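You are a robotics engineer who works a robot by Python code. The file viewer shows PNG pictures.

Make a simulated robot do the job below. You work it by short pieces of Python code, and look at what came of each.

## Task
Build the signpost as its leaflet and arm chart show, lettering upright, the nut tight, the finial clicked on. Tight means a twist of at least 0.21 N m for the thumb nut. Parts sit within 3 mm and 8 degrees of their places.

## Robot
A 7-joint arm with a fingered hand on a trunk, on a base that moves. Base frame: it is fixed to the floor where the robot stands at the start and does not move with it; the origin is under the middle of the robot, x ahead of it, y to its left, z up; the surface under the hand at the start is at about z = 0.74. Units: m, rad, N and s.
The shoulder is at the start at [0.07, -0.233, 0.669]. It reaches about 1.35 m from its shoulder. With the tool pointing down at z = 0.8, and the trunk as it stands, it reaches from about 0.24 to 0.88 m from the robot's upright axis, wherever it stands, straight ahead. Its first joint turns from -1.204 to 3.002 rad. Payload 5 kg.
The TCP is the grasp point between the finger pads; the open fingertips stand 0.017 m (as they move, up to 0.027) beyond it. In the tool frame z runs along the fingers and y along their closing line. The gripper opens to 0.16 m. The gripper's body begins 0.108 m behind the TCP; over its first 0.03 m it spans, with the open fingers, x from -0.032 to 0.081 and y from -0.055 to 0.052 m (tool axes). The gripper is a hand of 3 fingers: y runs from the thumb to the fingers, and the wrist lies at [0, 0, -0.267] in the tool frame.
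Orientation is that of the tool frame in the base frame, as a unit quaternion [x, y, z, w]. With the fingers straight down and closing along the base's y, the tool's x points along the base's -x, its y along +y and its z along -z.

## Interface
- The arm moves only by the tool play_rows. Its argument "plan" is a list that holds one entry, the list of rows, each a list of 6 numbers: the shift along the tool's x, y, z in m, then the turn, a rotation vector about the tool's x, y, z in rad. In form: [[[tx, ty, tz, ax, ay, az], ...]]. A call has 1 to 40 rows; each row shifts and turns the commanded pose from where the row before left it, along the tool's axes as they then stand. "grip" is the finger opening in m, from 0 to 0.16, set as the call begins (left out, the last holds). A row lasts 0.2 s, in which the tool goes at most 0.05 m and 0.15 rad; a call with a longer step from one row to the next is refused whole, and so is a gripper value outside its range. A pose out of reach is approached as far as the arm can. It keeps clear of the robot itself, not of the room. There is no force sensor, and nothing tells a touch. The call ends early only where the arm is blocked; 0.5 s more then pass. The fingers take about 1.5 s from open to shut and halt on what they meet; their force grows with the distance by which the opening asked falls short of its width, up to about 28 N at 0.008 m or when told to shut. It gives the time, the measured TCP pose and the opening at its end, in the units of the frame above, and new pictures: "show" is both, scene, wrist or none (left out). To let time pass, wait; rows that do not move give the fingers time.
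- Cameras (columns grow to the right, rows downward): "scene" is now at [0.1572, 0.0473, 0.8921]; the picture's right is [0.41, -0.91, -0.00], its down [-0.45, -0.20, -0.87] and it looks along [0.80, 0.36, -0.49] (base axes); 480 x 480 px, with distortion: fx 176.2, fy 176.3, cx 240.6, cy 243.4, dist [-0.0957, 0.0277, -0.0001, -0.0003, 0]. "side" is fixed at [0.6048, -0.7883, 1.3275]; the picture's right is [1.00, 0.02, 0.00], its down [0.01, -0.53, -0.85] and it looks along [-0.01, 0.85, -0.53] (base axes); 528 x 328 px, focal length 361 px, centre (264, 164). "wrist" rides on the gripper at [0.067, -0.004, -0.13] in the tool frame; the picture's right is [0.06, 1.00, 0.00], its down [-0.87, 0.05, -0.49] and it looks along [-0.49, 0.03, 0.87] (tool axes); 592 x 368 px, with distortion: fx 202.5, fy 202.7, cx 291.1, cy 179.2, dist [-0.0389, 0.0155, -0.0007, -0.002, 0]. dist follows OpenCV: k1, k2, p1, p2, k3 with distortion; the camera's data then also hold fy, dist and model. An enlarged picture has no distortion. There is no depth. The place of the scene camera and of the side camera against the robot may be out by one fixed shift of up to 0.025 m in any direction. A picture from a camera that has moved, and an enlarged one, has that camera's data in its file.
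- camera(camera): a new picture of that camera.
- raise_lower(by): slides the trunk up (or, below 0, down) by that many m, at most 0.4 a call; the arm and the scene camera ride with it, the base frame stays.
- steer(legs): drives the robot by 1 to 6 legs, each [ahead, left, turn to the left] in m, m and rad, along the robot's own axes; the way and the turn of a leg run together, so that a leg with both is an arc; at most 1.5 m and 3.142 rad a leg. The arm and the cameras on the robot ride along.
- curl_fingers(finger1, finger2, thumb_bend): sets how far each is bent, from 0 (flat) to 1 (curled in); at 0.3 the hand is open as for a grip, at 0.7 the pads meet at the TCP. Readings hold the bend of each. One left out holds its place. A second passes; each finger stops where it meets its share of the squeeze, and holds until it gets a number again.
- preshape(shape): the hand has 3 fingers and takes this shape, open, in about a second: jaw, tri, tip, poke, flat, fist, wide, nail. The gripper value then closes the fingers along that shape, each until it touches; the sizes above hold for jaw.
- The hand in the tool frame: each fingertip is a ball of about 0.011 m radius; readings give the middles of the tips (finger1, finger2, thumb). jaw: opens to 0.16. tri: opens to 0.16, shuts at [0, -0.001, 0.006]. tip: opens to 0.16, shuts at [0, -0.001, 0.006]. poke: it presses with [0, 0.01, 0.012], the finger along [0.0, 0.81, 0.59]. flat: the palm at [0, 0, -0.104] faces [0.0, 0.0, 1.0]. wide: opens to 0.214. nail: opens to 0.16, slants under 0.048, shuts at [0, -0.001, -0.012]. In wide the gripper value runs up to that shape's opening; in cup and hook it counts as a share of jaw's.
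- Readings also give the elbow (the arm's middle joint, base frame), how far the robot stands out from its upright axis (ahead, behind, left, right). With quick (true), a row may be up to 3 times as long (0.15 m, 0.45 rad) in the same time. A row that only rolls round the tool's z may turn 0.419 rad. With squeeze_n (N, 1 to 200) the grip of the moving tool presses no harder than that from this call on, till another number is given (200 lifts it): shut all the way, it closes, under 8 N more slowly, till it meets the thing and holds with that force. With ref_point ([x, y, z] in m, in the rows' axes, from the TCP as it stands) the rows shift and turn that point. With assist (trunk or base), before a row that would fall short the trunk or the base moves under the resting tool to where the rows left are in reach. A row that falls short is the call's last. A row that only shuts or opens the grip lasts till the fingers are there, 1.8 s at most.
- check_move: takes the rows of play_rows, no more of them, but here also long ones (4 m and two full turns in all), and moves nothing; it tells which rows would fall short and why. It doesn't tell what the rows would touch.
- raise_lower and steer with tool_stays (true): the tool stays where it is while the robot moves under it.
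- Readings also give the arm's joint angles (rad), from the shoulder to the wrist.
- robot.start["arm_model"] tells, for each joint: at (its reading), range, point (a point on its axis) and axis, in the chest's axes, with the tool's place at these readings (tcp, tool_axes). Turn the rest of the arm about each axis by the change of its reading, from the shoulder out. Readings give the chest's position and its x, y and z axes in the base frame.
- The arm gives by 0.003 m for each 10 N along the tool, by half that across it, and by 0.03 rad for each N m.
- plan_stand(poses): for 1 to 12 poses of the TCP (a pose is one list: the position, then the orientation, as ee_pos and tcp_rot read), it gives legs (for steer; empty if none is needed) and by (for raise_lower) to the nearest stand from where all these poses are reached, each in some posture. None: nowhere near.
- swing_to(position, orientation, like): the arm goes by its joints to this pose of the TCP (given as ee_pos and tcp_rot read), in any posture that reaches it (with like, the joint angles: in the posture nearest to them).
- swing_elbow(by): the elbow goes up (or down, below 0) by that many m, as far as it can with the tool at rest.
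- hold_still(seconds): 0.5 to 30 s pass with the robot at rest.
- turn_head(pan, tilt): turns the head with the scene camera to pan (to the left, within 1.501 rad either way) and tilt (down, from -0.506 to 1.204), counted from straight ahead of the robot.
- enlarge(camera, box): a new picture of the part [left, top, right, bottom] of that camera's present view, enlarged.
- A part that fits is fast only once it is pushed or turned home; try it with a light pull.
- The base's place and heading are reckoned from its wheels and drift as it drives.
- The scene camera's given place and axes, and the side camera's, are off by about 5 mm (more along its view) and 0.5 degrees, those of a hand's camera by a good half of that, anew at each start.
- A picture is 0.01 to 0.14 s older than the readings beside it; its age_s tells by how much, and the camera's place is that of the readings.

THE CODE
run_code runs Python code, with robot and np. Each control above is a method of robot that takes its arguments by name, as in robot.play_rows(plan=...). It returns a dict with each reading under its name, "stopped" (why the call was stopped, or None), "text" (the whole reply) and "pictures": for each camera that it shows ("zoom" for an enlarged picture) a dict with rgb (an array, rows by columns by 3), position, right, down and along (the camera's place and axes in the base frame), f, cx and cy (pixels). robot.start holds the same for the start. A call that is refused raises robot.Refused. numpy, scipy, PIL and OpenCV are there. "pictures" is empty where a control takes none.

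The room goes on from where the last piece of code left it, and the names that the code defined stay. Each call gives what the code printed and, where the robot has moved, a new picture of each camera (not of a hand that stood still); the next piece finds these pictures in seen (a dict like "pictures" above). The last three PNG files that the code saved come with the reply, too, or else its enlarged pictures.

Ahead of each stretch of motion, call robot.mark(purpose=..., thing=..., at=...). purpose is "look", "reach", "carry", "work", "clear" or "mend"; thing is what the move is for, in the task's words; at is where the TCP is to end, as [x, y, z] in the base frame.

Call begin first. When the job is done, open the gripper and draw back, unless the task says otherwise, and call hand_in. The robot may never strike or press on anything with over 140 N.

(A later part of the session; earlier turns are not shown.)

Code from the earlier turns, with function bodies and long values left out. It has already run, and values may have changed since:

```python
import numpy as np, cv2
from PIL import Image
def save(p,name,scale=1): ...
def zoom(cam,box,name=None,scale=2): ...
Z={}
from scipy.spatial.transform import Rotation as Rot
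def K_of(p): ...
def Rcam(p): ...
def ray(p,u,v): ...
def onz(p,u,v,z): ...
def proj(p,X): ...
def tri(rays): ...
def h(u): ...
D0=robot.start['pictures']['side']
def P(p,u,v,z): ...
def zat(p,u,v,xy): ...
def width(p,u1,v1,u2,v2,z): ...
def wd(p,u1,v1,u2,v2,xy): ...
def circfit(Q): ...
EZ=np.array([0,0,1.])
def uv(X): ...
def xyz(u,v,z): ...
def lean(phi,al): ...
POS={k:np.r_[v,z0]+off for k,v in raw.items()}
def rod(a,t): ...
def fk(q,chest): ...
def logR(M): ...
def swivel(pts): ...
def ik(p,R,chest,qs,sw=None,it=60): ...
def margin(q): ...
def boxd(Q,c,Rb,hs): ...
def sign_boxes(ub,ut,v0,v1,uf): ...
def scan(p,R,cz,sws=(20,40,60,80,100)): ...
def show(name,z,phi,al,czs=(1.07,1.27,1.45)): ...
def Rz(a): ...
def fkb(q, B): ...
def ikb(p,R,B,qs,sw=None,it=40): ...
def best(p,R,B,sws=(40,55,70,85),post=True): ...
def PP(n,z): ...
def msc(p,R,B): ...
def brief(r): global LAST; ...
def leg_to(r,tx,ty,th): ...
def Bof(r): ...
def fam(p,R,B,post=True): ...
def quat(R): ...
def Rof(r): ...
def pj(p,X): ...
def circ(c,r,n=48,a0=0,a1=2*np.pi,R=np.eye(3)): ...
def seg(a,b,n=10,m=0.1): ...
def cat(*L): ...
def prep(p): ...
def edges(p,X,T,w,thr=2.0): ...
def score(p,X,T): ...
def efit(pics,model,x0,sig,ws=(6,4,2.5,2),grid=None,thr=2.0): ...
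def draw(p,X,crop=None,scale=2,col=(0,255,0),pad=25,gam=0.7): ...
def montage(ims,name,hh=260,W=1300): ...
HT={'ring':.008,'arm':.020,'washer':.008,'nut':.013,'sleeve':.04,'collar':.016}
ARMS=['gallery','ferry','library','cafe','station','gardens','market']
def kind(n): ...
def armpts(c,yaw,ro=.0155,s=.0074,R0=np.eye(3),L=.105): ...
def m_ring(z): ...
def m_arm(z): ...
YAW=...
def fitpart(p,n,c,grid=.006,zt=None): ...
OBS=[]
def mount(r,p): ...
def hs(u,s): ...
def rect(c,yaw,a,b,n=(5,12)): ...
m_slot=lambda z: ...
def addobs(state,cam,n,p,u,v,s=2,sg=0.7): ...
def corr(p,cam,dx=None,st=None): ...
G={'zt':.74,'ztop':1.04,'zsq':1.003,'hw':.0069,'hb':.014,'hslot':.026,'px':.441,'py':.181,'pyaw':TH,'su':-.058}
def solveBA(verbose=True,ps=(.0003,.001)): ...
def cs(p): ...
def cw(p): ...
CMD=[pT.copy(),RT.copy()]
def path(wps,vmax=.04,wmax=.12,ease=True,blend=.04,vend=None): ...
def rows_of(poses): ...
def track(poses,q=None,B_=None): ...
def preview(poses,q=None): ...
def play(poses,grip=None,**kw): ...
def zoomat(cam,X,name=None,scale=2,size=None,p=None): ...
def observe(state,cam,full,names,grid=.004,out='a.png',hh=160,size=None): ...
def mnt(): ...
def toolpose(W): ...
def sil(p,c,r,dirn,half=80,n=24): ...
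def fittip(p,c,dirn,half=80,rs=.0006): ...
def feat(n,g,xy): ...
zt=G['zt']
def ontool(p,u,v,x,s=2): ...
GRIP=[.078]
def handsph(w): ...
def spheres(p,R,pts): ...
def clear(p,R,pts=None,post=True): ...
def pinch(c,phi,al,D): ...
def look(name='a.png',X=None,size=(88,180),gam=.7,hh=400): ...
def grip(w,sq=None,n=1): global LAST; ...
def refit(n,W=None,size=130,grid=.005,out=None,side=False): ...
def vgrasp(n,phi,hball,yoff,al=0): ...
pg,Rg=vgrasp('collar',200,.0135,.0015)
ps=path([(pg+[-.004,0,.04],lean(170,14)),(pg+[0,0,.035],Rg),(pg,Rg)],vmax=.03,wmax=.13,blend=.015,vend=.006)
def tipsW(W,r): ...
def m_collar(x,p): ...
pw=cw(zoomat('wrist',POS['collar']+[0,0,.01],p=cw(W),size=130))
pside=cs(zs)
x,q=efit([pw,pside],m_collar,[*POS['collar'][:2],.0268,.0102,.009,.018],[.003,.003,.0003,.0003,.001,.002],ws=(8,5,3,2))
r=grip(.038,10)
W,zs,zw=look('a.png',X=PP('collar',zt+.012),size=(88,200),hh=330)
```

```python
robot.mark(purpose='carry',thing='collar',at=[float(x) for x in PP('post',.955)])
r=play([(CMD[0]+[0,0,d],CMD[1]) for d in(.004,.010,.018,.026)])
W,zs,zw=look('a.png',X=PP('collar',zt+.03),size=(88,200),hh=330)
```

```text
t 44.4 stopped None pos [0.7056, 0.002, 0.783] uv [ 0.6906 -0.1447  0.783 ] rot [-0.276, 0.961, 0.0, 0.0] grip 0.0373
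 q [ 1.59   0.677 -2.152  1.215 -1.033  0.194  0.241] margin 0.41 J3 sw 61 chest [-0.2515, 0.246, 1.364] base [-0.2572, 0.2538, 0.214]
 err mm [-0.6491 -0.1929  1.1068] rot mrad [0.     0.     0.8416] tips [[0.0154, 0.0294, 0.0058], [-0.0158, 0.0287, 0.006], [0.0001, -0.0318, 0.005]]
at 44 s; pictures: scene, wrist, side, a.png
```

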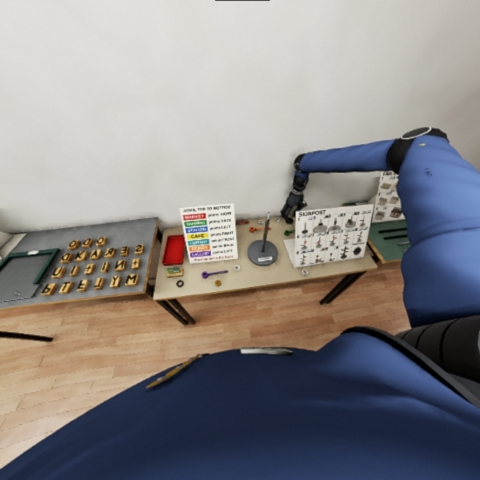

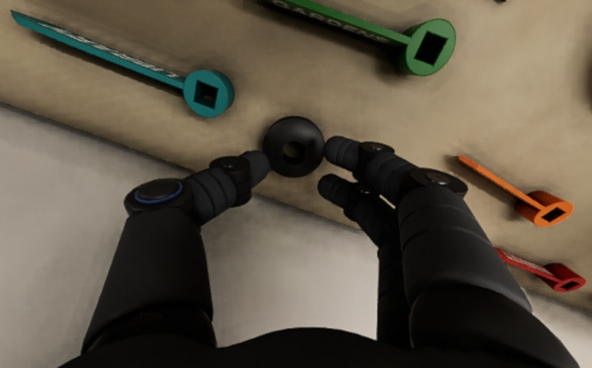

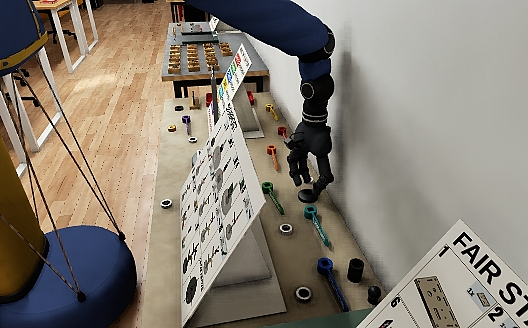

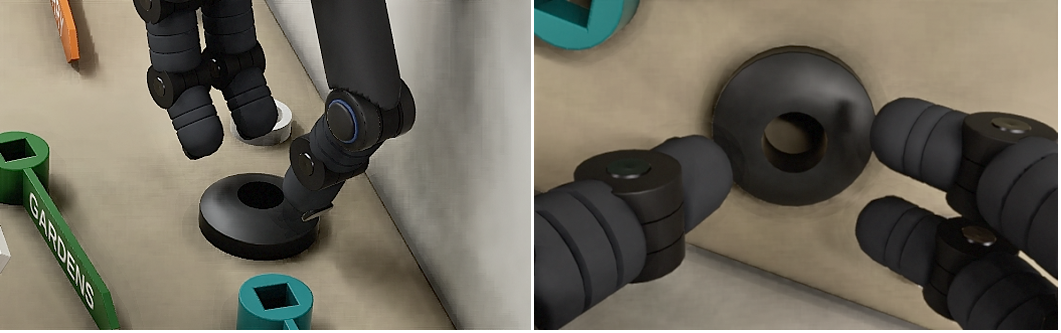

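```python
robot.mark(purpose='mend',thing='collar',at=[float(x) for x in PP('collar',zt+.01)])
r=robot.preshape(shape='nail');print(r['fingertips'],r['grip_width'],r['bend'])
r=grip(.058,10)
W,zs,zw=look(None,X=PP('collar',zt+.04),size=(88,260))
Image.fromarray(draw(zs,np.zeros((1,3)),scale=2,gam=.5)).save('a.png');Image.fromarray(draw(zw,np.zeros((1,3)),scale=2,gam=.5)).save('b.png')
```

```text
[[0.0146, 0.0865, 0.0083], [-0.0151, 0.0859, 0.0071], [-0.0004, -0.0892, 0.0058]] 0.1579 [0.32, 0.32, 0.32]
grip 0.0589 t 47.6 bend [0.58, 0.58, 0.44] tips [[0.0156, 0.0395, -0.0038], [-0.015, 0.0392, -0.0039], [-0.0003, -0.0408, -0.0042]] err [-0.5491 -0.1929  1.0068]
at 48 s; pictures: scene, wrist, side, a.png, b.png
```

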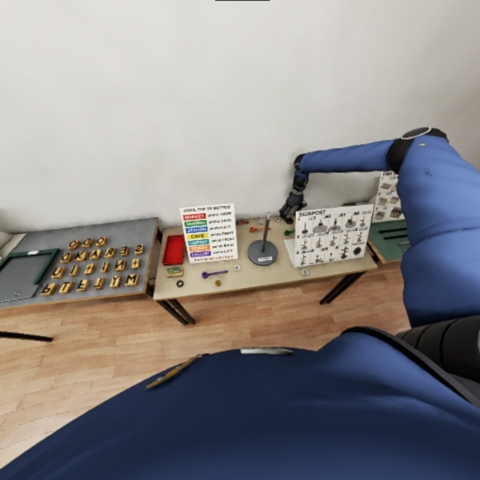

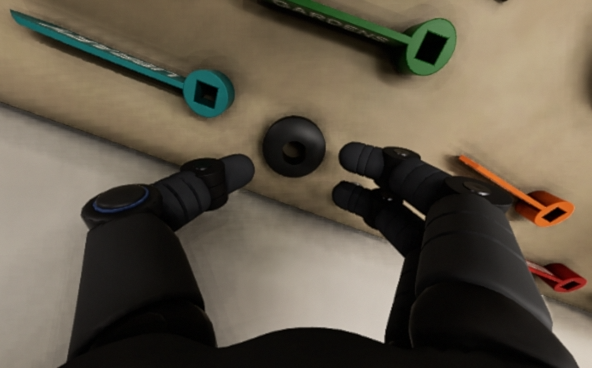

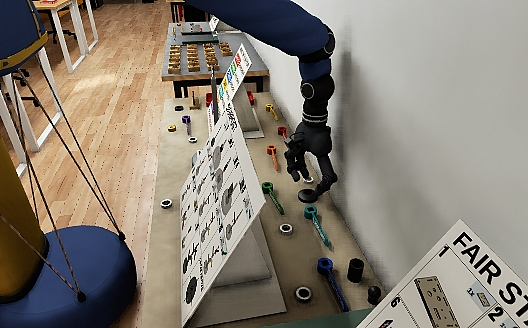

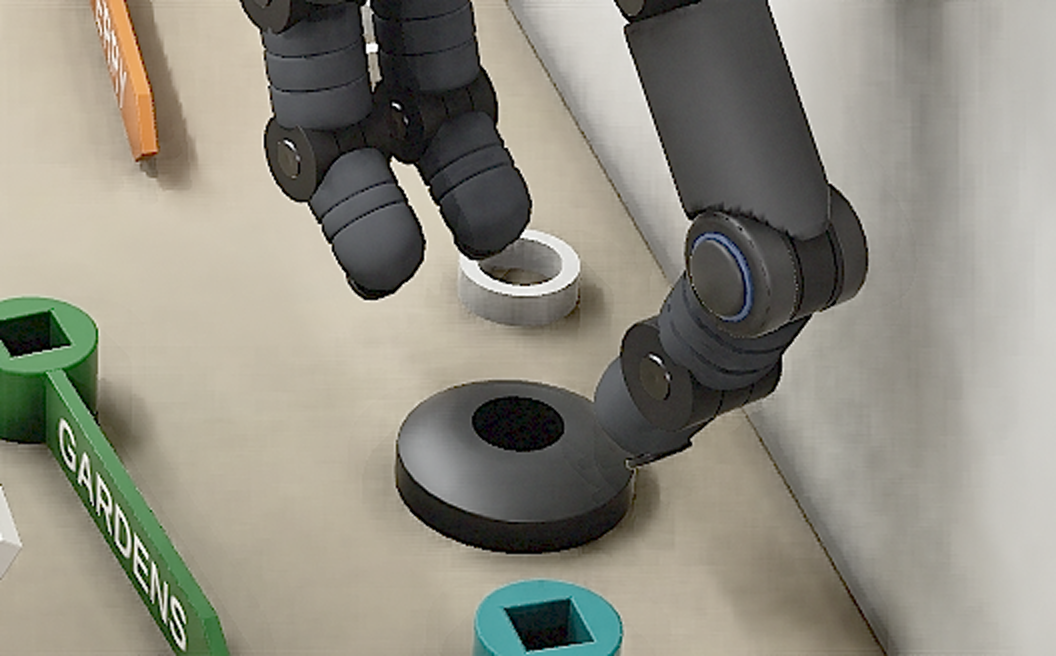

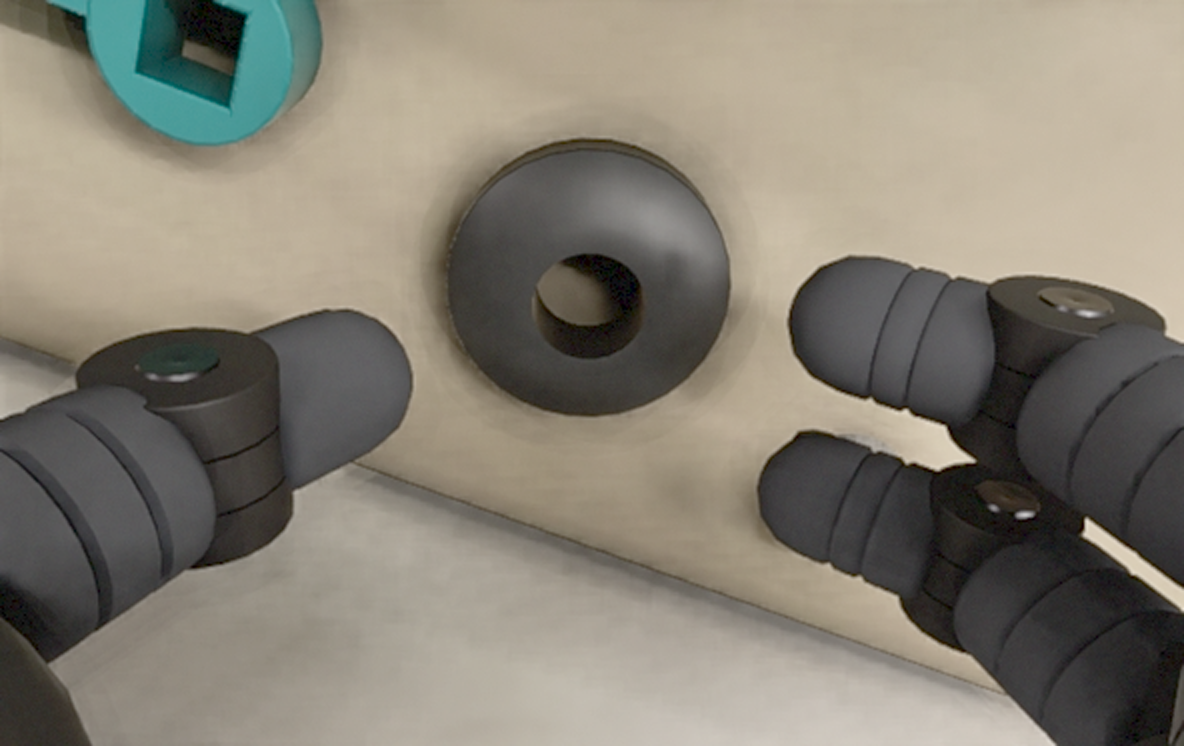

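```python
def m_collar(x,p):
    c=np.array([x[0],x[1],zt]);return cat(circ(c+[0,0,.0078],.0268,64),circ(c+[0,0,.0150],.0104,32))
pw=cw(zoomat('wrist',POS['collar']+[0,0,.01],p=cw(W),size=130))
x,q=efit([pw,cs(zs)],m_collar,POS['collar'][:2],[.003,.003],ws=(8,5,3,2),grid=.003);print(x,q,x-POS['collar'][:2]);POS['collar'][:2]=x
ERR=toolpose(W)[0]-CMD[0];print(ERR)
R=CMD[1];pg=np.r_[POS['collar'][:2],zt+.0075]-R@[0,.0005,0]-ERR*[1,1,0]
ps=path([(pg,R)],vmax=.015,vend=.004)
r=play(ps)
W,zs,zw=look('a.png',X=PP('collar',zt+.012),size=(88,200),hh=330);print(tipsW(W,r)-POS['collar'],toolpose(W)[0]-CMD[0])
```

```text
[0.7052 0.0016] (0.8262805167290163, 0.5364583333333334) [-0.0011 -0.0004]
[-0.0003  0.0009  0.0001]
t 49.1 stopped None pos [0.7048, -0.0001, 0.7487] uv [ 0.6894 -0.1466  0.7487] rot [-0.277, 0.961, -0.002, 0.001] grip 0.0577
 q [ 1.539  0.663 -2.149  1.173 -1.002  0.185  0.229] margin 0.42 J3 sw 60 chest [-0.2534, 0.2459, 1.3642] base [-0.2572, 0.2538, 0.214]
 err mm [-0.9954 -0.3524  1.3068] rot mrad [-3.2934 -3.0247  2.7636] tips [[0.0156, 0.0395, -0.0038], [-0.015, 0.0392, -0.0039], [0.0006, -0.0403, -0.0056]]
[[-0.0337  0.0233  0.0119]
 [-0.0076  0.0393  0.012 ]
 [ 0.0213 -0.0363  0.014 ]] [-0.0001 -0.0006  0.0007]
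at 49 s; pictures: scene, wrist, side, a.png
```

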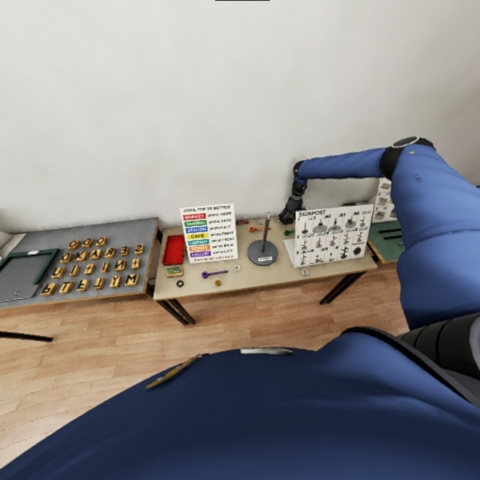

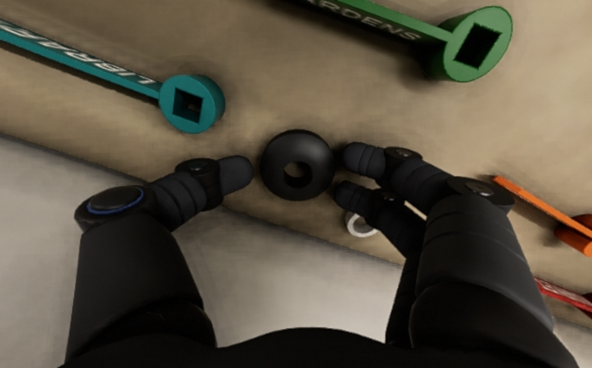

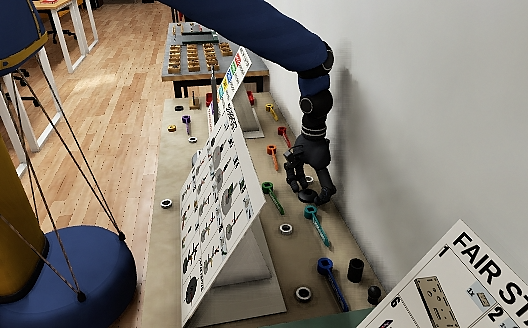

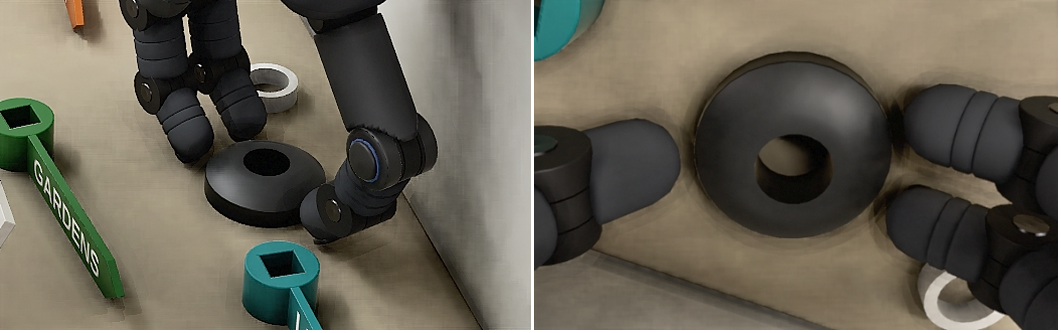

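```python
r=play([(CMD[0]+[0,0,-.0012],CMD[1])],grip=0.0,squeeze_n=6)
r=grip(0.0,6)
W,zs,zw=look('a.png',X=PP('collar',zt+.012),size=(88,200),hh=330);print(tipsW(W,r)-POS['collar'],toolpose(W)[0]-CMD[0])
robot.mark(purpose='carry',thing='collar',at=[float(x) for x in PP('post',.955)])
r=play([(CMD[0]+[0,0,d],CMD[1]) for d in(.002,.004,.007,.012,.020,.026)])
W,zs,zw=look('b.png',X=PP('collar',zt+.03),size=(88,200),hh=330)
```

```text
t 49.9 stopped None pos [0.705, 0.0001, 0.747] uv [ 0.6896 -0.1465  0.747 ] rot [-0.277, 0.961, 0.0, 0.001] grip 0.0431
 q [ 1.538  0.663 -2.149  1.173 -1.     0.187  0.227] margin 0.42 J3 sw 60 chest [-0.2531, 0.2459, 1.3642] base [-0.2572, 0.2538, 0.214]
 err mm [-0.7954 -0.1524  0.8068] rot mrad [ 0.5512 -1.9223  2.7636] tips [[0.0154, 0.0303, -0.0109], [-0.0154, 0.0286, -0.0112], [0.0, -0.0357, -0.0126]]
grip 0.0432 t 50.5 bend [0.65, 0.65, 0.47] tips [[0.0148, 0.0284, -0.0117], [-0.0154, 0.0282, -0.011], [0.0004, -0.0359, -0.0124]] err [-0.7954 -0.2524  0.9068]
[[-0.0263  0.0142  0.0195]
 [-0.0006  0.0301  0.0188]
 [ 0.0201 -0.0326  0.0205]] [ 0.0008 -0.0007  0.0016]
t 52.3 stopped None pos [0.7042, -0.0008, 0.7732] uv [ 0.6886 -0.1472  0.7732] rot [-0.277, 0.961, 0.0, 0.001] grip 0.0432
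 q [ 1.569  0.675 -2.149  1.201 -1.023  0.188  0.234] margin 0.42 J3 sw 60 chest [-0.2528, 0.2467, 1.3672] base [-0.2572, 0.2538, 0.214]
 err mm [-1.5954 -1.0524  1.0068] rot mrad [ 0.5512 -1.9223  2.7636] tips [[0.0145, 0.0299, -0.0115], [-0.0154, 0.0282, -0.011], [0.0, -0.0367, -0.0128]]
at 52 s; pictures: scene, wrist, side, a.png, b.png
```

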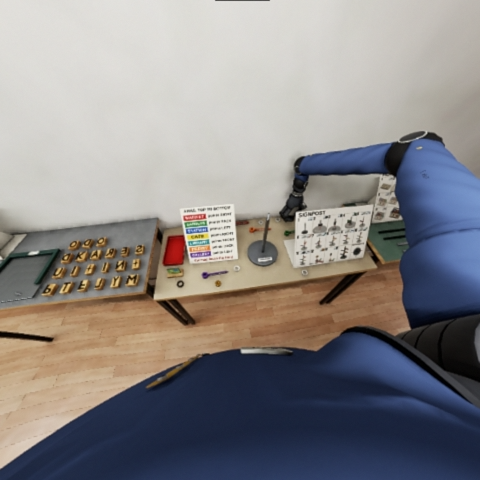

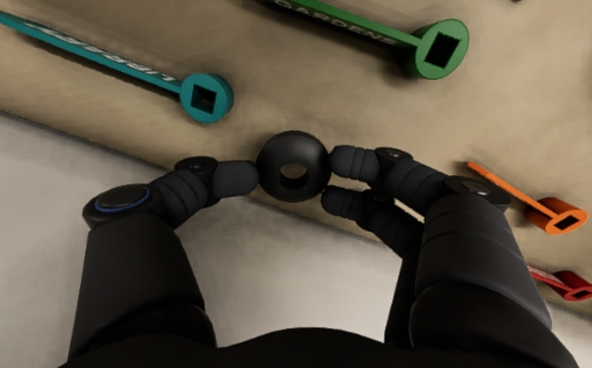

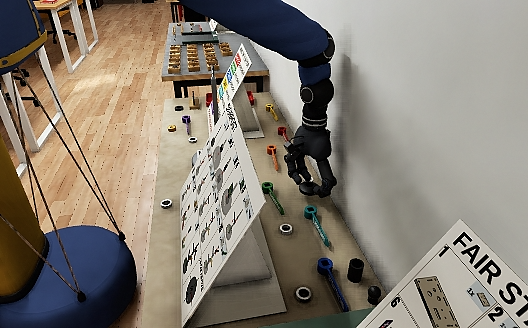

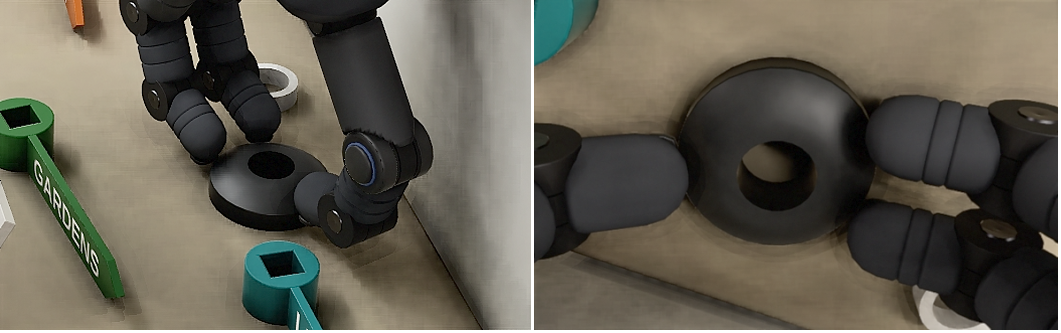

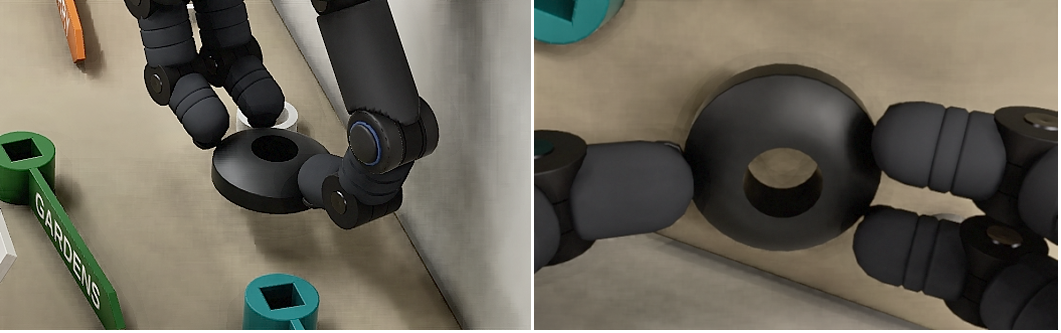

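```python
def pose5(x): return np.array(x[:3]),Rot.from_rotvec([x[3],x[4],0]).as_matrix()
def m_collar5(x,p):
    c,R=pose5(x);d=p['position']-c;a=np.arctan2(d[1],d[0])
    return cat(circ(c+R@[0,0,.0078],.0268,64,R=R),circ(c+R@[0,0,.0150],.0104,32,R=R),circ(c,.0268,16,a-.9,a+.9,R=R))
tp,tR=toolpose(W);c0=tp+tR@[0,-.003,.0075]
pw=cw(zoomat('wrist',c0+[0,0,.01],p=cw(W),size=110));pside=cs(zs)
x,q=efit([pw,pside],m_collar5,[*c0,0,0],[.004,.004,.004,.1,.1],ws=(12,8,5,3,2),grid=.003);print(x,q,'in tool',tR.T@(x[:3]-tp),'tilt deg',np.degrees(x[3:]))
montage([draw(p,m_collar5(x,p)[0],True,pad=22,gam=.4,scale=4) for p in(pw,pside)],'b.png',hh=480,W=1500)
```

```text
[ 0.707  -0.0015  0.7666  0.0007  0.0058] (0.392006745876294, 0.6339285714285714) in tool [-0.0015 -0.0016  0.0068] tilt deg [0.0383 0.3306]
at 52 s; pictures: b.png
```

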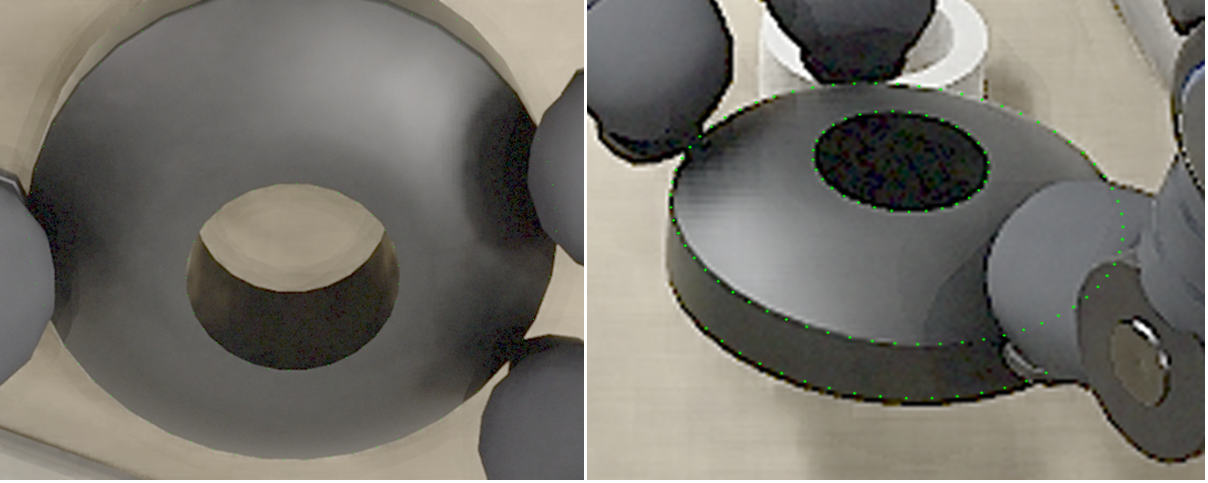

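```python
HELD=tR.T@(x[:3]-tp);GRIP[0]=.07
Rp=lean(200,0)
ph=np.r_[POS['post'][:2],1.052]-Rp@HELD
ps=path([(xyz(.675,-.13,1.03),Rp),(xyz(.56,-.01,1.078),Rp),(ph+[0,0,.012],Rp),(ph,Rp)],vmax=.03,blend=.04,vend=.005);preview(ps)
print(min(np.linalg.norm((p+R@HELD-POS['post'])[:2]) for p,R in ps if (p+R@HELD)[2]<1.05))
r=play(ps)
W,zs,zw=look('a.png',X=PP('post',1.04),size=(88,200),hh=400)
```

```text
rows 23 margin 0.13 J5 row 14 err 0.0001 {'leaf': (64, 0), 'chart': (157, 22), 'wall': (15, 0), 'post': (19, 18)} end q [ 1.98  0.73 -2.01  2.07 -1.29  0.19  0.95] sw 71
0.22945231953801512
t 57.2 stopped None pos [0.4426, 0.1786, 1.0589] uv [0.4701 0.0827 1.0589] rot [-0.277, 0.961, 0.001, -0.001] grip 0.0432
 q [ 2.026  0.716 -2.073  2.068 -1.244  0.204  0.953] margin 0.22 J5 sw 68 chest [-0.2524, 0.2467, 1.3698] base [-0.2572, 0.2538, 0.214]
 err mm [ 0.3735 -0.7007  0.1273] rot mrad [1.3711 2.4735 2.7636] tips [[0.0151, 0.0297, -0.0106], [-0.0157, 0.0293, -0.0113], [0.0005, -0.0362, -0.0141]]
at 57 s; pictures: scene, wrist, side, a.png
```

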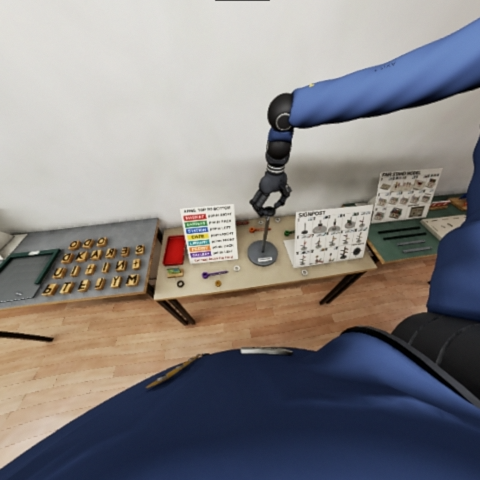

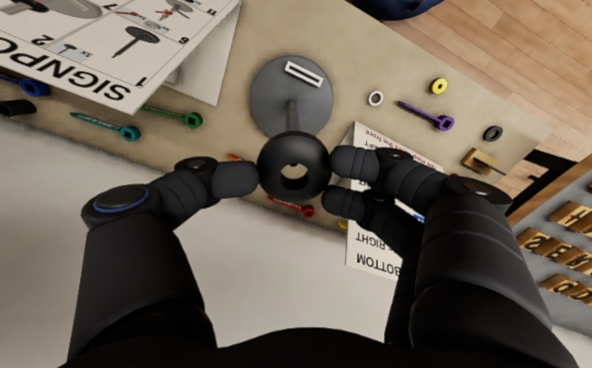

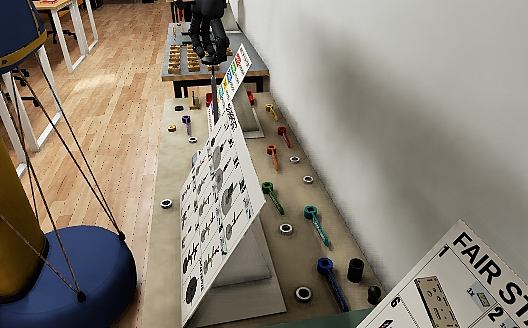

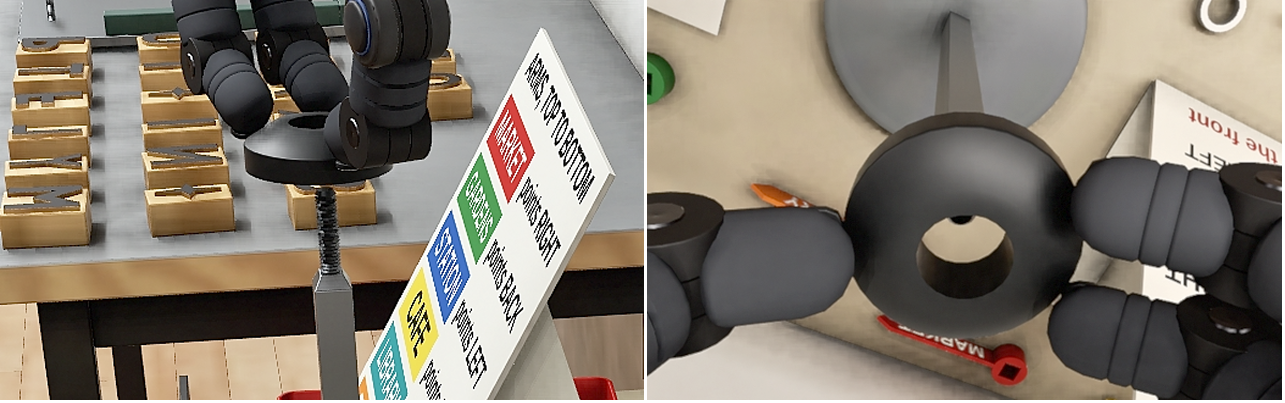

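```python
def m_post(zlo,zhi=None,top=True,thread=False):
    def m(x,p):
        c=np.array([x[0],x[1],0]);R=Rz(x[2] if len(x)>2 else G['pyaw']);hw=.0069;L=[];d=(p['position']-c)*[1,1,0];d/=np.linalg.norm(d)
        cs_=[R@np.array([a*hw,b*hw,0]) for a,b in((1,1),(-1,1),(-1,-1),(1,-1))];far=np.argmin([k@d for k in cs_])
        for i,k in enumerate(cs_):
            if i!=far and zlo<(zhi or G['zsq']):L.append(seg(c+k+zlo*EZ,c+k+(zhi or G['zsq'])*EZ,14,.03))
        if top:L.append(circ(c+G['ztop']*EZ,.003,20))
        if thread:
            n=np.cross(EZ,d)
            for s in(1,-1):L.append(seg(c+s*.0037*n+(G['zsq']+.008)*EZ,c+s*.0037*n+(G['ztop']-.002)*EZ,10,.03))
        return cat(*L)
    return m
tp,tR=toolpose(W);c0=tp+tR@HELD
pw=cw(zoomat('wrist',c0+[0,0,-.02],p=cw(W),size=130));pside=cs(zs)
x,q=efit([pw,pside],m_collar5,[*c0,0,0],[.002,.002,.002,.03,.03],ws=(6,4,3,2));print(x,q,'in tool',tR.T@(x[:3]-tp),'tilt deg',np.degrees(x[3:]))
mp=lambda y,p:(m_post(.80,.96,False) if p is pw else m_post(.95,None,False,True))(y,p)
y,q=efit([pw,pside],mp,POS['post'][:2],[.003,.003],ws=(5,3,2));print('post',y,q,y-POS['post'][:2],'part-post mm',(x[:2]-y)*1000)
montage([draw(p,np.vstack([m_collar5(x,p)[0],mp(y,p)[0]]),True,pad=10,gam=.5,scale=3) for p in(pw,pside)],'b.png',hh=480,W=1500)
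```

```text
[ 0.4446  0.1785  1.0548  0.0109 -0.0012] (1.2926406114828146, 0.39285714285714285) in tool [-0.0014 -0.0011  0.0059] tilt deg [ 0.6256 -0.067 ]
post [0.4445 0.1781] (0.45944151695146485, 0.5) [ 0.0001 -0.0005] part-post mm [0.1073 0.3737]
at 57 s; pictures: b.png
```

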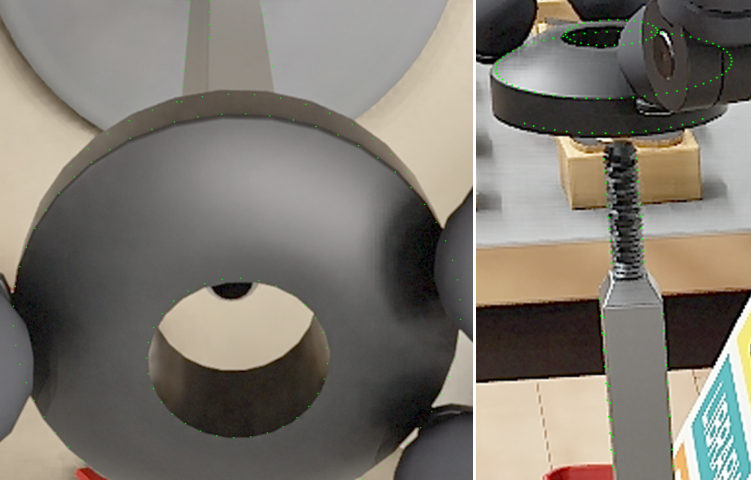

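```python
p0=CMD[0]+[-.0001,-.0003,0]
ps=path([(np.r_[p0[:2],.948],CMD[1])],vmax=.015,vend=.005);preview(ps)
r=play(ps)
W,zs,zw=look('a.png',X=PP('post',.97),size=(88,200),hh=400)
```

```text
rows 10 margin 0.23 J5 row 0 err 0.0001 {'leaf': (57, 9), 'chart': (113, 9), 'wall': (233, 9), 'post': (-2, 9)} end q [ 1.87  0.7  -2.13  2.03 -1.14  0.05  0.94] sw 66
t 59.7 stopped None pos [0.4431, 0.1795, 0.948] uv [0.4707 0.0835 0.948 ] rot [-0.277, 0.961, 0.001, -0.001] grip 0.043
 q [ 1.883  0.693 -2.143  2.032 -1.141  0.054  0.935] margin 0.33 J5 sw 66 chest [-0.2534, 0.2448, 1.3689] base [-0.2572, 0.2538, 0.214]
 err mm [0.9735 0.4993 0.    ] rot mrad [1.3711 2.4735 2.7636] tips [[0.0153, 0.0268, -0.0139], [-0.0149, 0.0302, -0.0103], [-0.0004, -0.0348, -0.0139]]
at 60 s; pictures: scene, wrist, side, a.png
```

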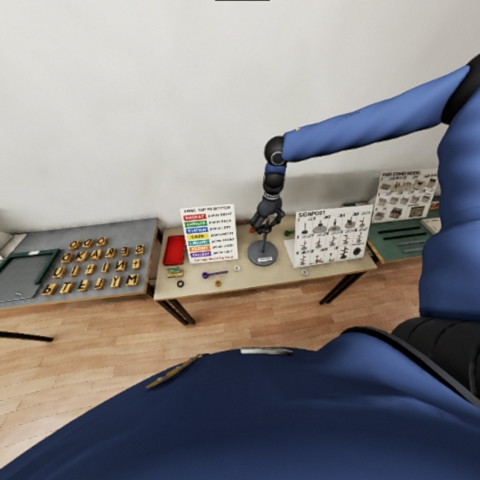

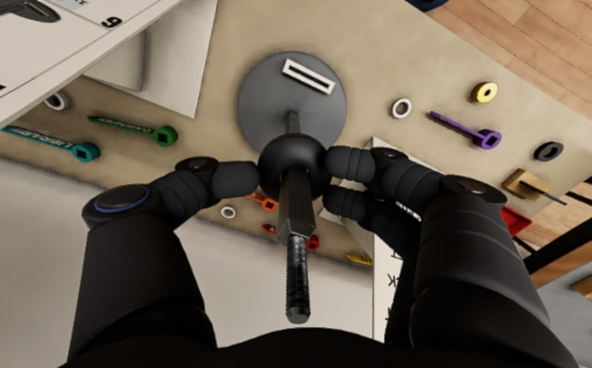

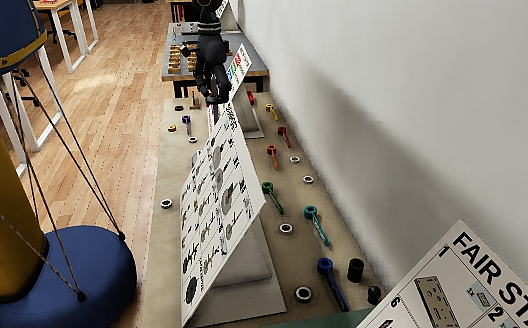

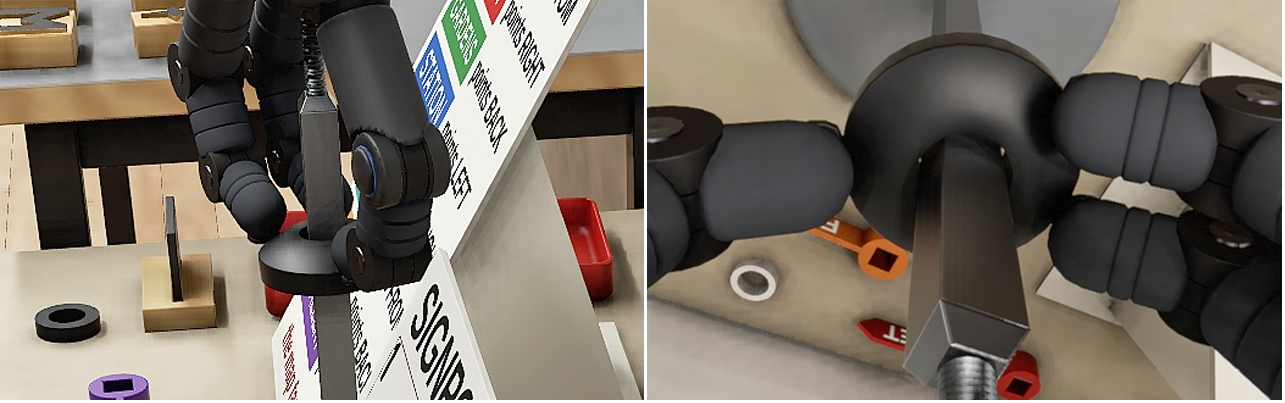

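```python
Z['top_w8']=zoomat('wrist',PP('post',1.03),p=cw(W),size=150);W8=W
robot.mark(purpose='clear',thing='collar',at=[float(x) for x in PP('post',1.07)])
r=grip(.062)
W=robot.camera(camera='wrist')['pictures']['wrist']
a=zoomat('wrist',PP('post',.77),p=cw(W),size=150);b=zoomat('scene',PP('post',.8))
montage([draw(cw(Z['top_w8']),np.vstack([m_post(.99,None,True,True)(POS['post'][:2],cw(Z['top_w8']))[0]])),a['rgb'],b['rgb']],'a.png',hh=330,W=1500)
```

```text
grip 0.0616 t 62.1 bend [0.56, 0.56, 0.44] tips [[0.0151, 0.0424, -0.001], [-0.0152, 0.0416, -0.0008], [0.0001, -0.0429, -0.0018]] err [-0.2265  1.3993 -0.1   ]
at 62 s; pictures: scene, wrist, side, a.png
```

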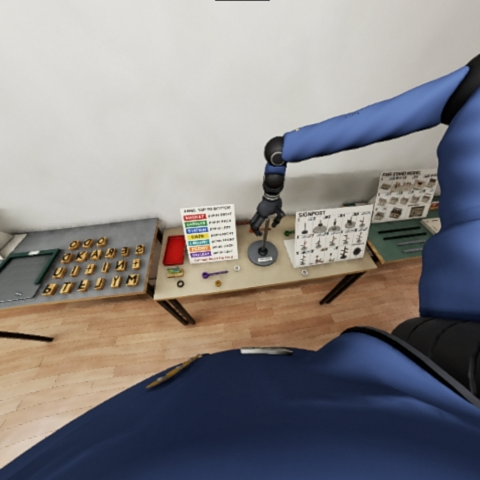

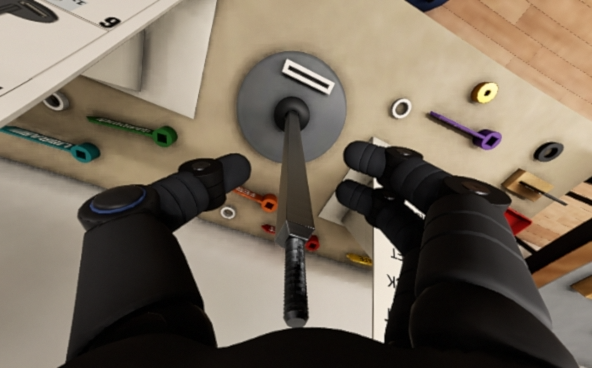

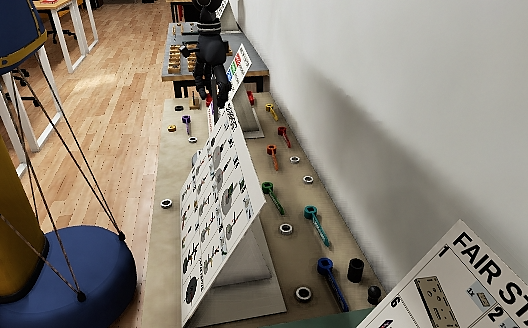

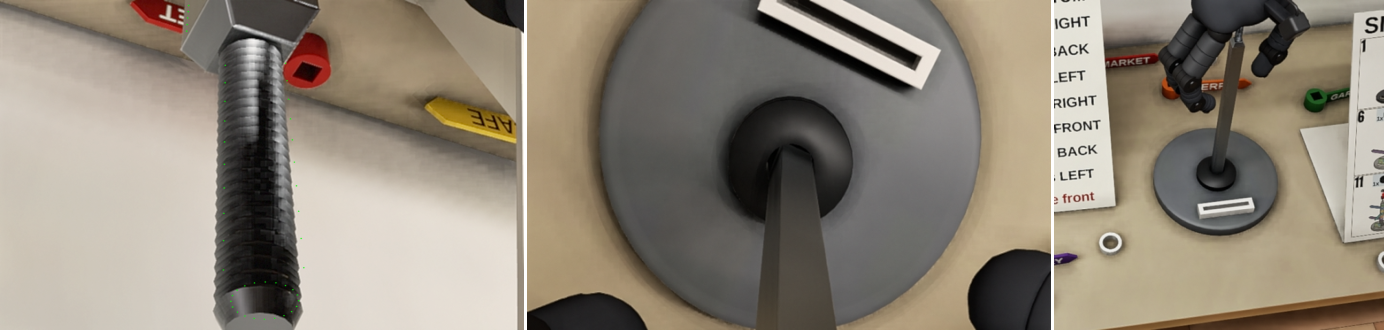

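```python
W9=W
ims=observe('w9','wrist',W9,['ringE','gallery','nut','washer','gardens','library','ringA'],out=None)
def obs_slot(state,W):
    c=feat('slot',G,None);p=zoomat('wrist',c,p=cw(W));pc=cw(p)
    x,q=efit([pc],m_slot(c[2]),[c[0],c[1],G['pyaw'],.0087,.0364,.0023,.0305],[.01,.01,.1,.001,.001,.001,.001],grid=.003);print('slot',x,np.degrees(x[2]),q,'d',x[:2]-c[:2])
    if state:OBS.append(dict(state=state,cam='wrist',n='slot',p=p,px=pj(pc,[x[0],x[1],c[2]])[0]))
    return draw(pc,m_slot(c[2])(x,pc)[0],True,pad=8),x
ims.append(obs_slot('w9',W9)[0])
montage(ims,'a.png',hh=130)
Z['top_w9']=zoom('wrist',[245,280,345,342],'b.png',1);Z['sq_w9']=zoom('wrist',[245,200,345,262],'c.png',1)
```

```text
ringE    [0.3365 0.3153 0.0145 0.0102] d mm [-0.2  1.6] med 0.08 in 1.00
gallery  [ 0.2831  0.4734 -1.324   0.0153  0.0073] d mm [-0.2  1.3] med 0.25 in 0.78
nut      [0.2449 0.401  0.0141 0.0045] d mm [-0.2  1.1] med 0.50 in 0.75
washer   [0.229  0.5933 0.018  0.0102] d mm [-0.6  2.1] med 0.14 in 0.99
gardens  [ 0.5948  0.029  -1.22    0.0154  0.0073] d mm [-0.7  1.9] med 0.30 in 0.88
library  [ 0.7033 -0.0749 -1.3308  0.0154  0.0072] d mm [-1.1  2.1] med 0.32 in 0.86
ringA    [ 0.6407 -0.1325  0.0145  0.0102] d mm [-0.2  1.9] med 0.09 in 0.68
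slot [0.3874 0.1676 0.2063 0.0088 0.0365 0.0022 0.0306] 11.822097418981514 (0.07091813011739634, 0.8125) d [-0.0006  0.0008]
at 62 s; pictures: a.png, b.png, c.png
```

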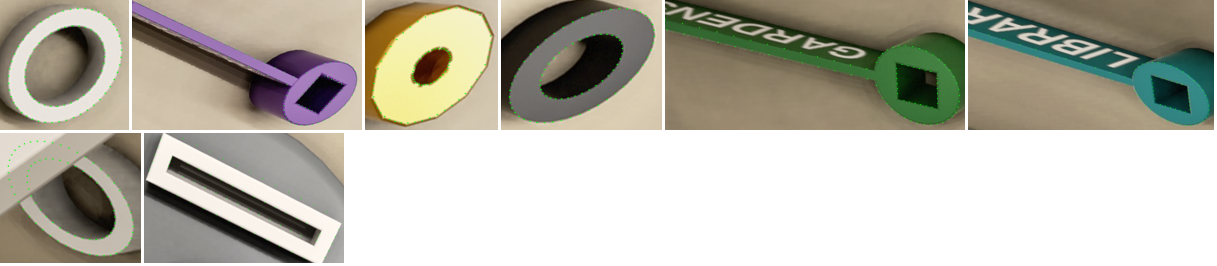

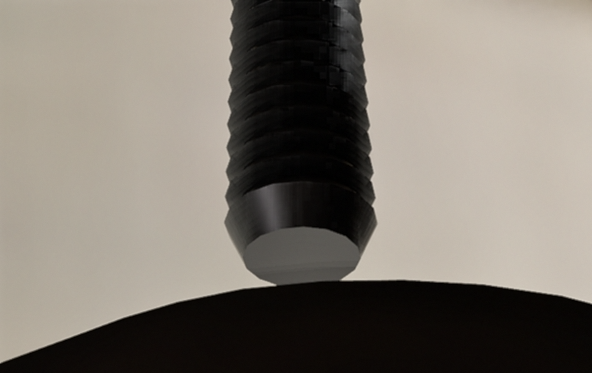

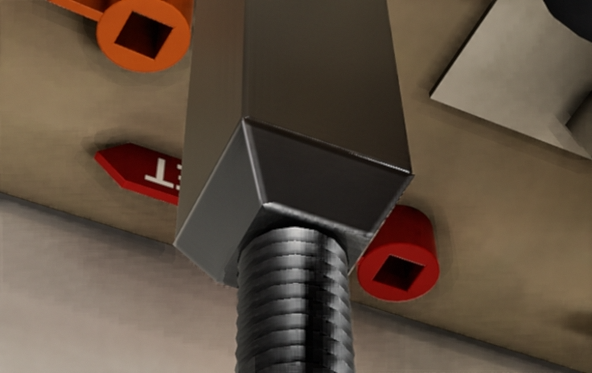

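```python
addobs('w9','wrist','top',Z['top_w9'],302,257,s=1,sg=2)
for n,a in[('sqFR',(245,119)),('sqFL',(414,174)),('sqBR',(173,245))]: addobs('w9','wrist',n,Z['sq_w9'],*a,s=1,sg=2)
solveBA(True,ps=(.0005,.0015));zt=G['zt'];POSTUV=uv(POS['post'])[:2]
POS['finial']=P(cs(Z['sleeve_s']),718,585,zt)
for n in['sleeve','finial','station','post']:print(n,uv(POS[n]))
ONTABLE=set(['sleeve','finial','washer','nut']+ARMS+['ring'+c for c in 'ABCDEF'])
def partclear(p,R,skip=()):
    S=spheres(p,R,None);o={}
    for n in ONTABLE-set(skip):
        k=kind(n);c=POS[n];rr,hh={'arm':(.0155,.02),'ring':(.0146,.008),'washer':(.018,.008),'nut':(.015,.013),'sleeve':(.0145,.04),'finial':(.013,.037)}[k]
        d=np.hypot(np.maximum(np.linalg.norm((S[:,:3]-c)[:,:2],axis=1)-rr,0),np.maximum(S[:,2]-zt-hh,0))-S[:,3]
        if k=='arm': d=np.minimum(d,boxd(S[:,:3],c+Rz(YAW[n])@[.065,0,.01],Rz(YAW[n]),np.array([.057,.002,.01]))-S[:,3])
        o[n]=d.min()
    k=min(o,key=o.get);return k,int(o[k]*1000)
def tgrasp(c,phi,al,yoff=.002):
    R=lean(phi,al);return np.array(c)-R@[0,yoff,.0055],R
GRIP[0]=.04
for phi in(140,150,160,170,180,190,200,215):
    p,R=tgrasp(PP('sleeve',zt+.025),phi,30);q,e=ikb(p,R,Bof(LAST),LAST['joint angles'],np.radians(62))
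    print(phi,{k:int(v*1000) for k,v in clear(p,R,fkb(q,Bof(LAST))[2]).items()},np.round(q,2),partclear(p,R,['sleeve']))
for phi in(150,165,180,200,215,230):
  for z in(1.08,.795):
    p,R=tgrasp(PP('post',z),phi,30);q,e=ikb(p,R,Bof(LAST),LAST['joint angles'],np.radians(64))
    print('post',phi,z,{k:int(v*1000) for k,v in clear(p,R,fkb(q,Bof(LAST))[2]).items()},np.round(q,2),'%.2f'%margin(q).min())
```

```text
wrist [-0.0028  0.0001  0.0023 -0.0012 -0.0008  0.0029] +- [0.0006 0.0006 0.0006 0.0011 0.0012 0.0015]
side [-0.0094 -0.0001  0.0045  0.0004  0.0035 -0.0001] +- [0.0014 0.0013 0.0012 0.0007 0.0015 0.001 ]
{'zt': (0.7395, 0.0006), 'ztop': (1.0445, 0.0006), 'zsq': (1.0084, 0.0006), 'hw': (0.0068, 0.0), 'hb': (0.0152, 0.0011), 'hslot': (0.0242, 0.0011), 'px': (0.4445, 0.0006), 'py': (0.179, 0.0006), 'pyaw': (0.2029, 0.0038), 'su': (-0.0584, 0.0002)}
w0 [ 0.0032  0.0003 -0.0012  0.0021  0.0014  0.0039]
w5 [ 0.0001 -0.0001  0.     -0.0004 -0.0006 -0.001 ]
w6 [0.0007 0.0007 0.0006 0.0003 0.     0.0006]
w7 [-0.0002  0.     -0.0006  0.0007  0.0002  0.0009]
w9 [-0.0004 -0.0003  0.0001 -0.0011 -0.0017 -0.0004]
rms 1.0092714995106398 [('side', 'collar', array([1.3, 4.6])), ('side', 'ringA', array([0.6, 3.4])), ('side', 'gardens', array([-1., -2.])), ('side', 'library', array([-1.9, -2.7])), ('w0', 'ringE', array([ 2.9, -0.3])), ('w6', 'slot', array([ 0.1, -2.9])), ('w6', 'sqBR', array([-0.3,  2.1]))]
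sleeve [ 0.7031 -0.4294  0.7395]
finial [ 0.7157 -0.4897  0.7395]
station [ 0.6494 -0.3982  0.7395]
post [0.472  0.0827 0.7395]
140 {'leaf': 30, 'chart': 518, 'wall': 5, 'post': 376} [ 1.46  0.98 -2.06  1.24 -0.72 -0.32  0.98] ('station', 15)
150 {'leaf': 15, 'chart': 540, 'wall': 10, 'post': 393} [ 1.46  1.03 -2.06  1.26 -0.63 -0.27  0.78] ('station', 17)
160 {'leaf': 5, 'chart': 562, 'wall': 14, 'post': 413} [ 1.44  1.06 -2.05  1.26 -0.56 -0.19  0.58] ('finial', 12)
170 {'leaf': 0, 'chart': 585, 'wall': 18, 'post': 433} [ 1.43  1.08 -2.03  1.24 -0.51 -0.09  0.39] ('finial', 7)
180 {'leaf': -2, 'chart': 599, 'wall': 23, 'post': 454} [ 1.41  1.09 -2.01  1.2  -0.48  0.03  0.21] ('finial', 4)
190 {'leaf': 12, 'chart': 605, 'wall': 28, 'post': 471} [ 1.39  1.09 -1.99  1.15 -0.47  0.16  0.03] ('finial', 0)
200 {'leaf': 23, 'chart': 609, 'wall': 24, 'post': 484} [ 1.37  1.08 -1.97  1.08 -0.49  0.29 -0.15] ('finial', -3)
215 {'leaf': 41, 'chart': 618, 'wall': 16, 'post': 490} [ 1.35  1.03 -1.95  0.93 -0.56  0.5  -0.44] ('finial', -3)
post 150 1.08 {'leaf': 132, 'chart': 169, 'wall': 241, 'post': 28} [ 2.05  0.56 -2.08  2.32 -1.45 -0.28  2.23] 0.02
post 150 0.795 {'leaf': 81, 'chart': 69, 'wall': 241, 'post': 12} [ 1.57  0.51 -2.2   2.08 -1.3  -0.75  2.16] 0.16
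post 165 1.08 {'leaf': 127, 'chart': 170, 'wall': 247, 'post': 28} [ 2.09  0.65 -2.13  2.36 -1.3  -0.36  1.91] 0.15
post 165 0.795 {'leaf': 67, 'chart': 79, 'wall': 247, 'post': 12} [ 1.57  0.62 -2.2   2.13 -1.09 -0.83  1.72] 0.36
post 180 1.08 {'leaf': 124, 'chart': 171, 'wall': 254, 'post': 28} [ 2.15  0.75 -2.21  2.38 -1.1  -0.39  1.53] 0.13
post 180 0.795 {'leaf': 57, 'chart': 83, 'wall': 254, 'post': 12} [ 1.56  0.76 -2.21  2.15 -0.81 -0.84  1.19] 0.36
post 200 1.08 {'leaf': 123, 'chart': 176, 'wall': 255, 'post': 28} [ 2.23  0.87 -2.33  2.37 -0.85 -0.31  0.99] 0.15
post 200 0.795 {'leaf': 58, 'chart': 89, 'wall': 255, 'post': 12} [ 1.54  0.9  -2.2   2.15 -0.54 -0.69  0.56] 0.36
post 215 1.08 {'leaf': 126, 'chart': 182, 'wall': 247, 'post': 28} [ 2.28  0.93 -2.41  2.33 -0.71 -0.18  0.63] 0.16
post 215 0.795 {'leaf': 49, 'chart': 97, 'wall': 247, 'post': 12} [ 1.54  0.96 -2.19  2.11 -0.46 -0.51  0.22] 0.37
post 230 1.08 {'leaf': 129, 'chart': 189, 'wall': 232, 'post': 28} [ 2.29  0.96 -2.45  2.27 -0.63 -0.02  0.32] 0.12
post 230 0.795 {'leaf': 32, 'chart': 101, 'wall': 232, 'post': 12} [ 1.55  0.99 -2.19  2.06 -0.45 -0.31 -0.05] 0.38
at 62 s; pictures: none, as the robot has not moved
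```

```python
robot.mark(purpose='reach',thing='sleeve',at=[float(x) for x in PP('sleeve',zt+.03)])
pg,Rg=tgrasp(PP('sleeve',zt+.026),148,29)
GRIP[0]=.042
wp=[(np.r_[CMD[0][:2],1.085],CMD[1]),(xyz(.60,-.2,1.09),lean(175,12)),(xyz(.69,-.41,1.0),lean(150,24)),(pg+[0,0,.08],Rg),(pg,Rg)]
ps=path(wp,vmax=.04,blend=.035,vend=.008);o=preview(ps);print(min(partclear(p,R,['sleeve'])[1] for p,R in ps))
print([ (int(a[2]['leaf']*1000),int(a[2]['post']*1000)) for a in o])
```

```text
rows 26 margin 0.20 J5 row 6 err 0.0001 {'leaf': (19, 22), 'chart': (126, 0), 'wall': (9, 23), 'post': (10, 0)} end q [ 1.58  0.97 -2.29  1.26 -0.59 -0.2   0.92] sw 53
17
[(66, 10), (84, 10), (104, 10), (117, 22), (99, 20), (79, 41), (74, 65), (75, 96), (76, 131), (84, 169), (95, 207), (106, 244), (111, 275), (119, 306), (123, 339), (125, 367), (117, 388), (107, 408), (81, 413), (54, 415), (46, 412), (28, 402), (19, 394), (19, 389), (19, 387), (19, 386)]
at 62 s; pictures: none, as the robot has not moved
```

```python
r=robot.preshape(shape='tip');LAST=r
wp[-1]=(pg+[0,0,.05],Rg);wp.pop(-2)
ps=path(wp,vmax=.04,blend=.035,vend=.012);preview(ps)
r=play(ps,grip=.042,squeeze_n=14)
print({k:int(v*1000) for k,v in clear(np.array(r['ee_pos']),Rof(r),fkb(np.array(r['joint angles']),Bof(r))[2]).items()})
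W,zs,zw=look('a.png',X=PP('sleeve',zt+.05),size=(130,220),hh=380)
ims=observe('w10','wrist',W,['sleeve','station','ringB'],out='b.png',size=120)
```

```text
rows 24 margin 0.20 J5 row 6 err 0.0000 {'leaf': (19, 23), 'chart': (126, 0), 'wall': (9, 23), 'post': (10, 0)} end q [ 1.66  1.   -2.28  1.31 -0.66 -0.21  0.92] sw 57
t 68.4 stopped None pos [0.7719, -0.2759, 0.8183] uv [ 0.6977 -0.4304  0.8183] rot [0.168, 0.954, -0.044, 0.243] grip 0.0403
 q [ 1.573  1.038 -2.114  1.306 -0.716 -0.253  0.841] margin 0.45 J3 sw 63 chest [-0.253, 0.2451, 1.3736] base [-0.2572, 0.2538, 0.214]
 err mm [-1.9192 -1.048  -2.0414] rot mrad [ 0.1982  7.284  -0.1567] tips [[0.0147, 0.0308, 0.0066], [-0.0149, 0.0315, 0.0058], [-0.0005, -0.0323, 0.0055]]
{'leaf': 18, 'chart': 541, 'wall': 11, 'post': 400}
sleeve   [ 0.7771 -0.2716  0.0145  0.0104] d mm [0.1 2.3] med 0.11 in 0.98
station  [ 0.7178 -0.2521 -1.332   0.0155  0.0074] d mm [-0.2  2.4] med 0.32 in 0.68
ringB    [ 0.6695 -0.3209  0.0148  0.013 ] d mm [1.2 0.4] med 0.52 in 0.08
at 68 s; pictures: scene, wrist, side, a.png, b.png
```

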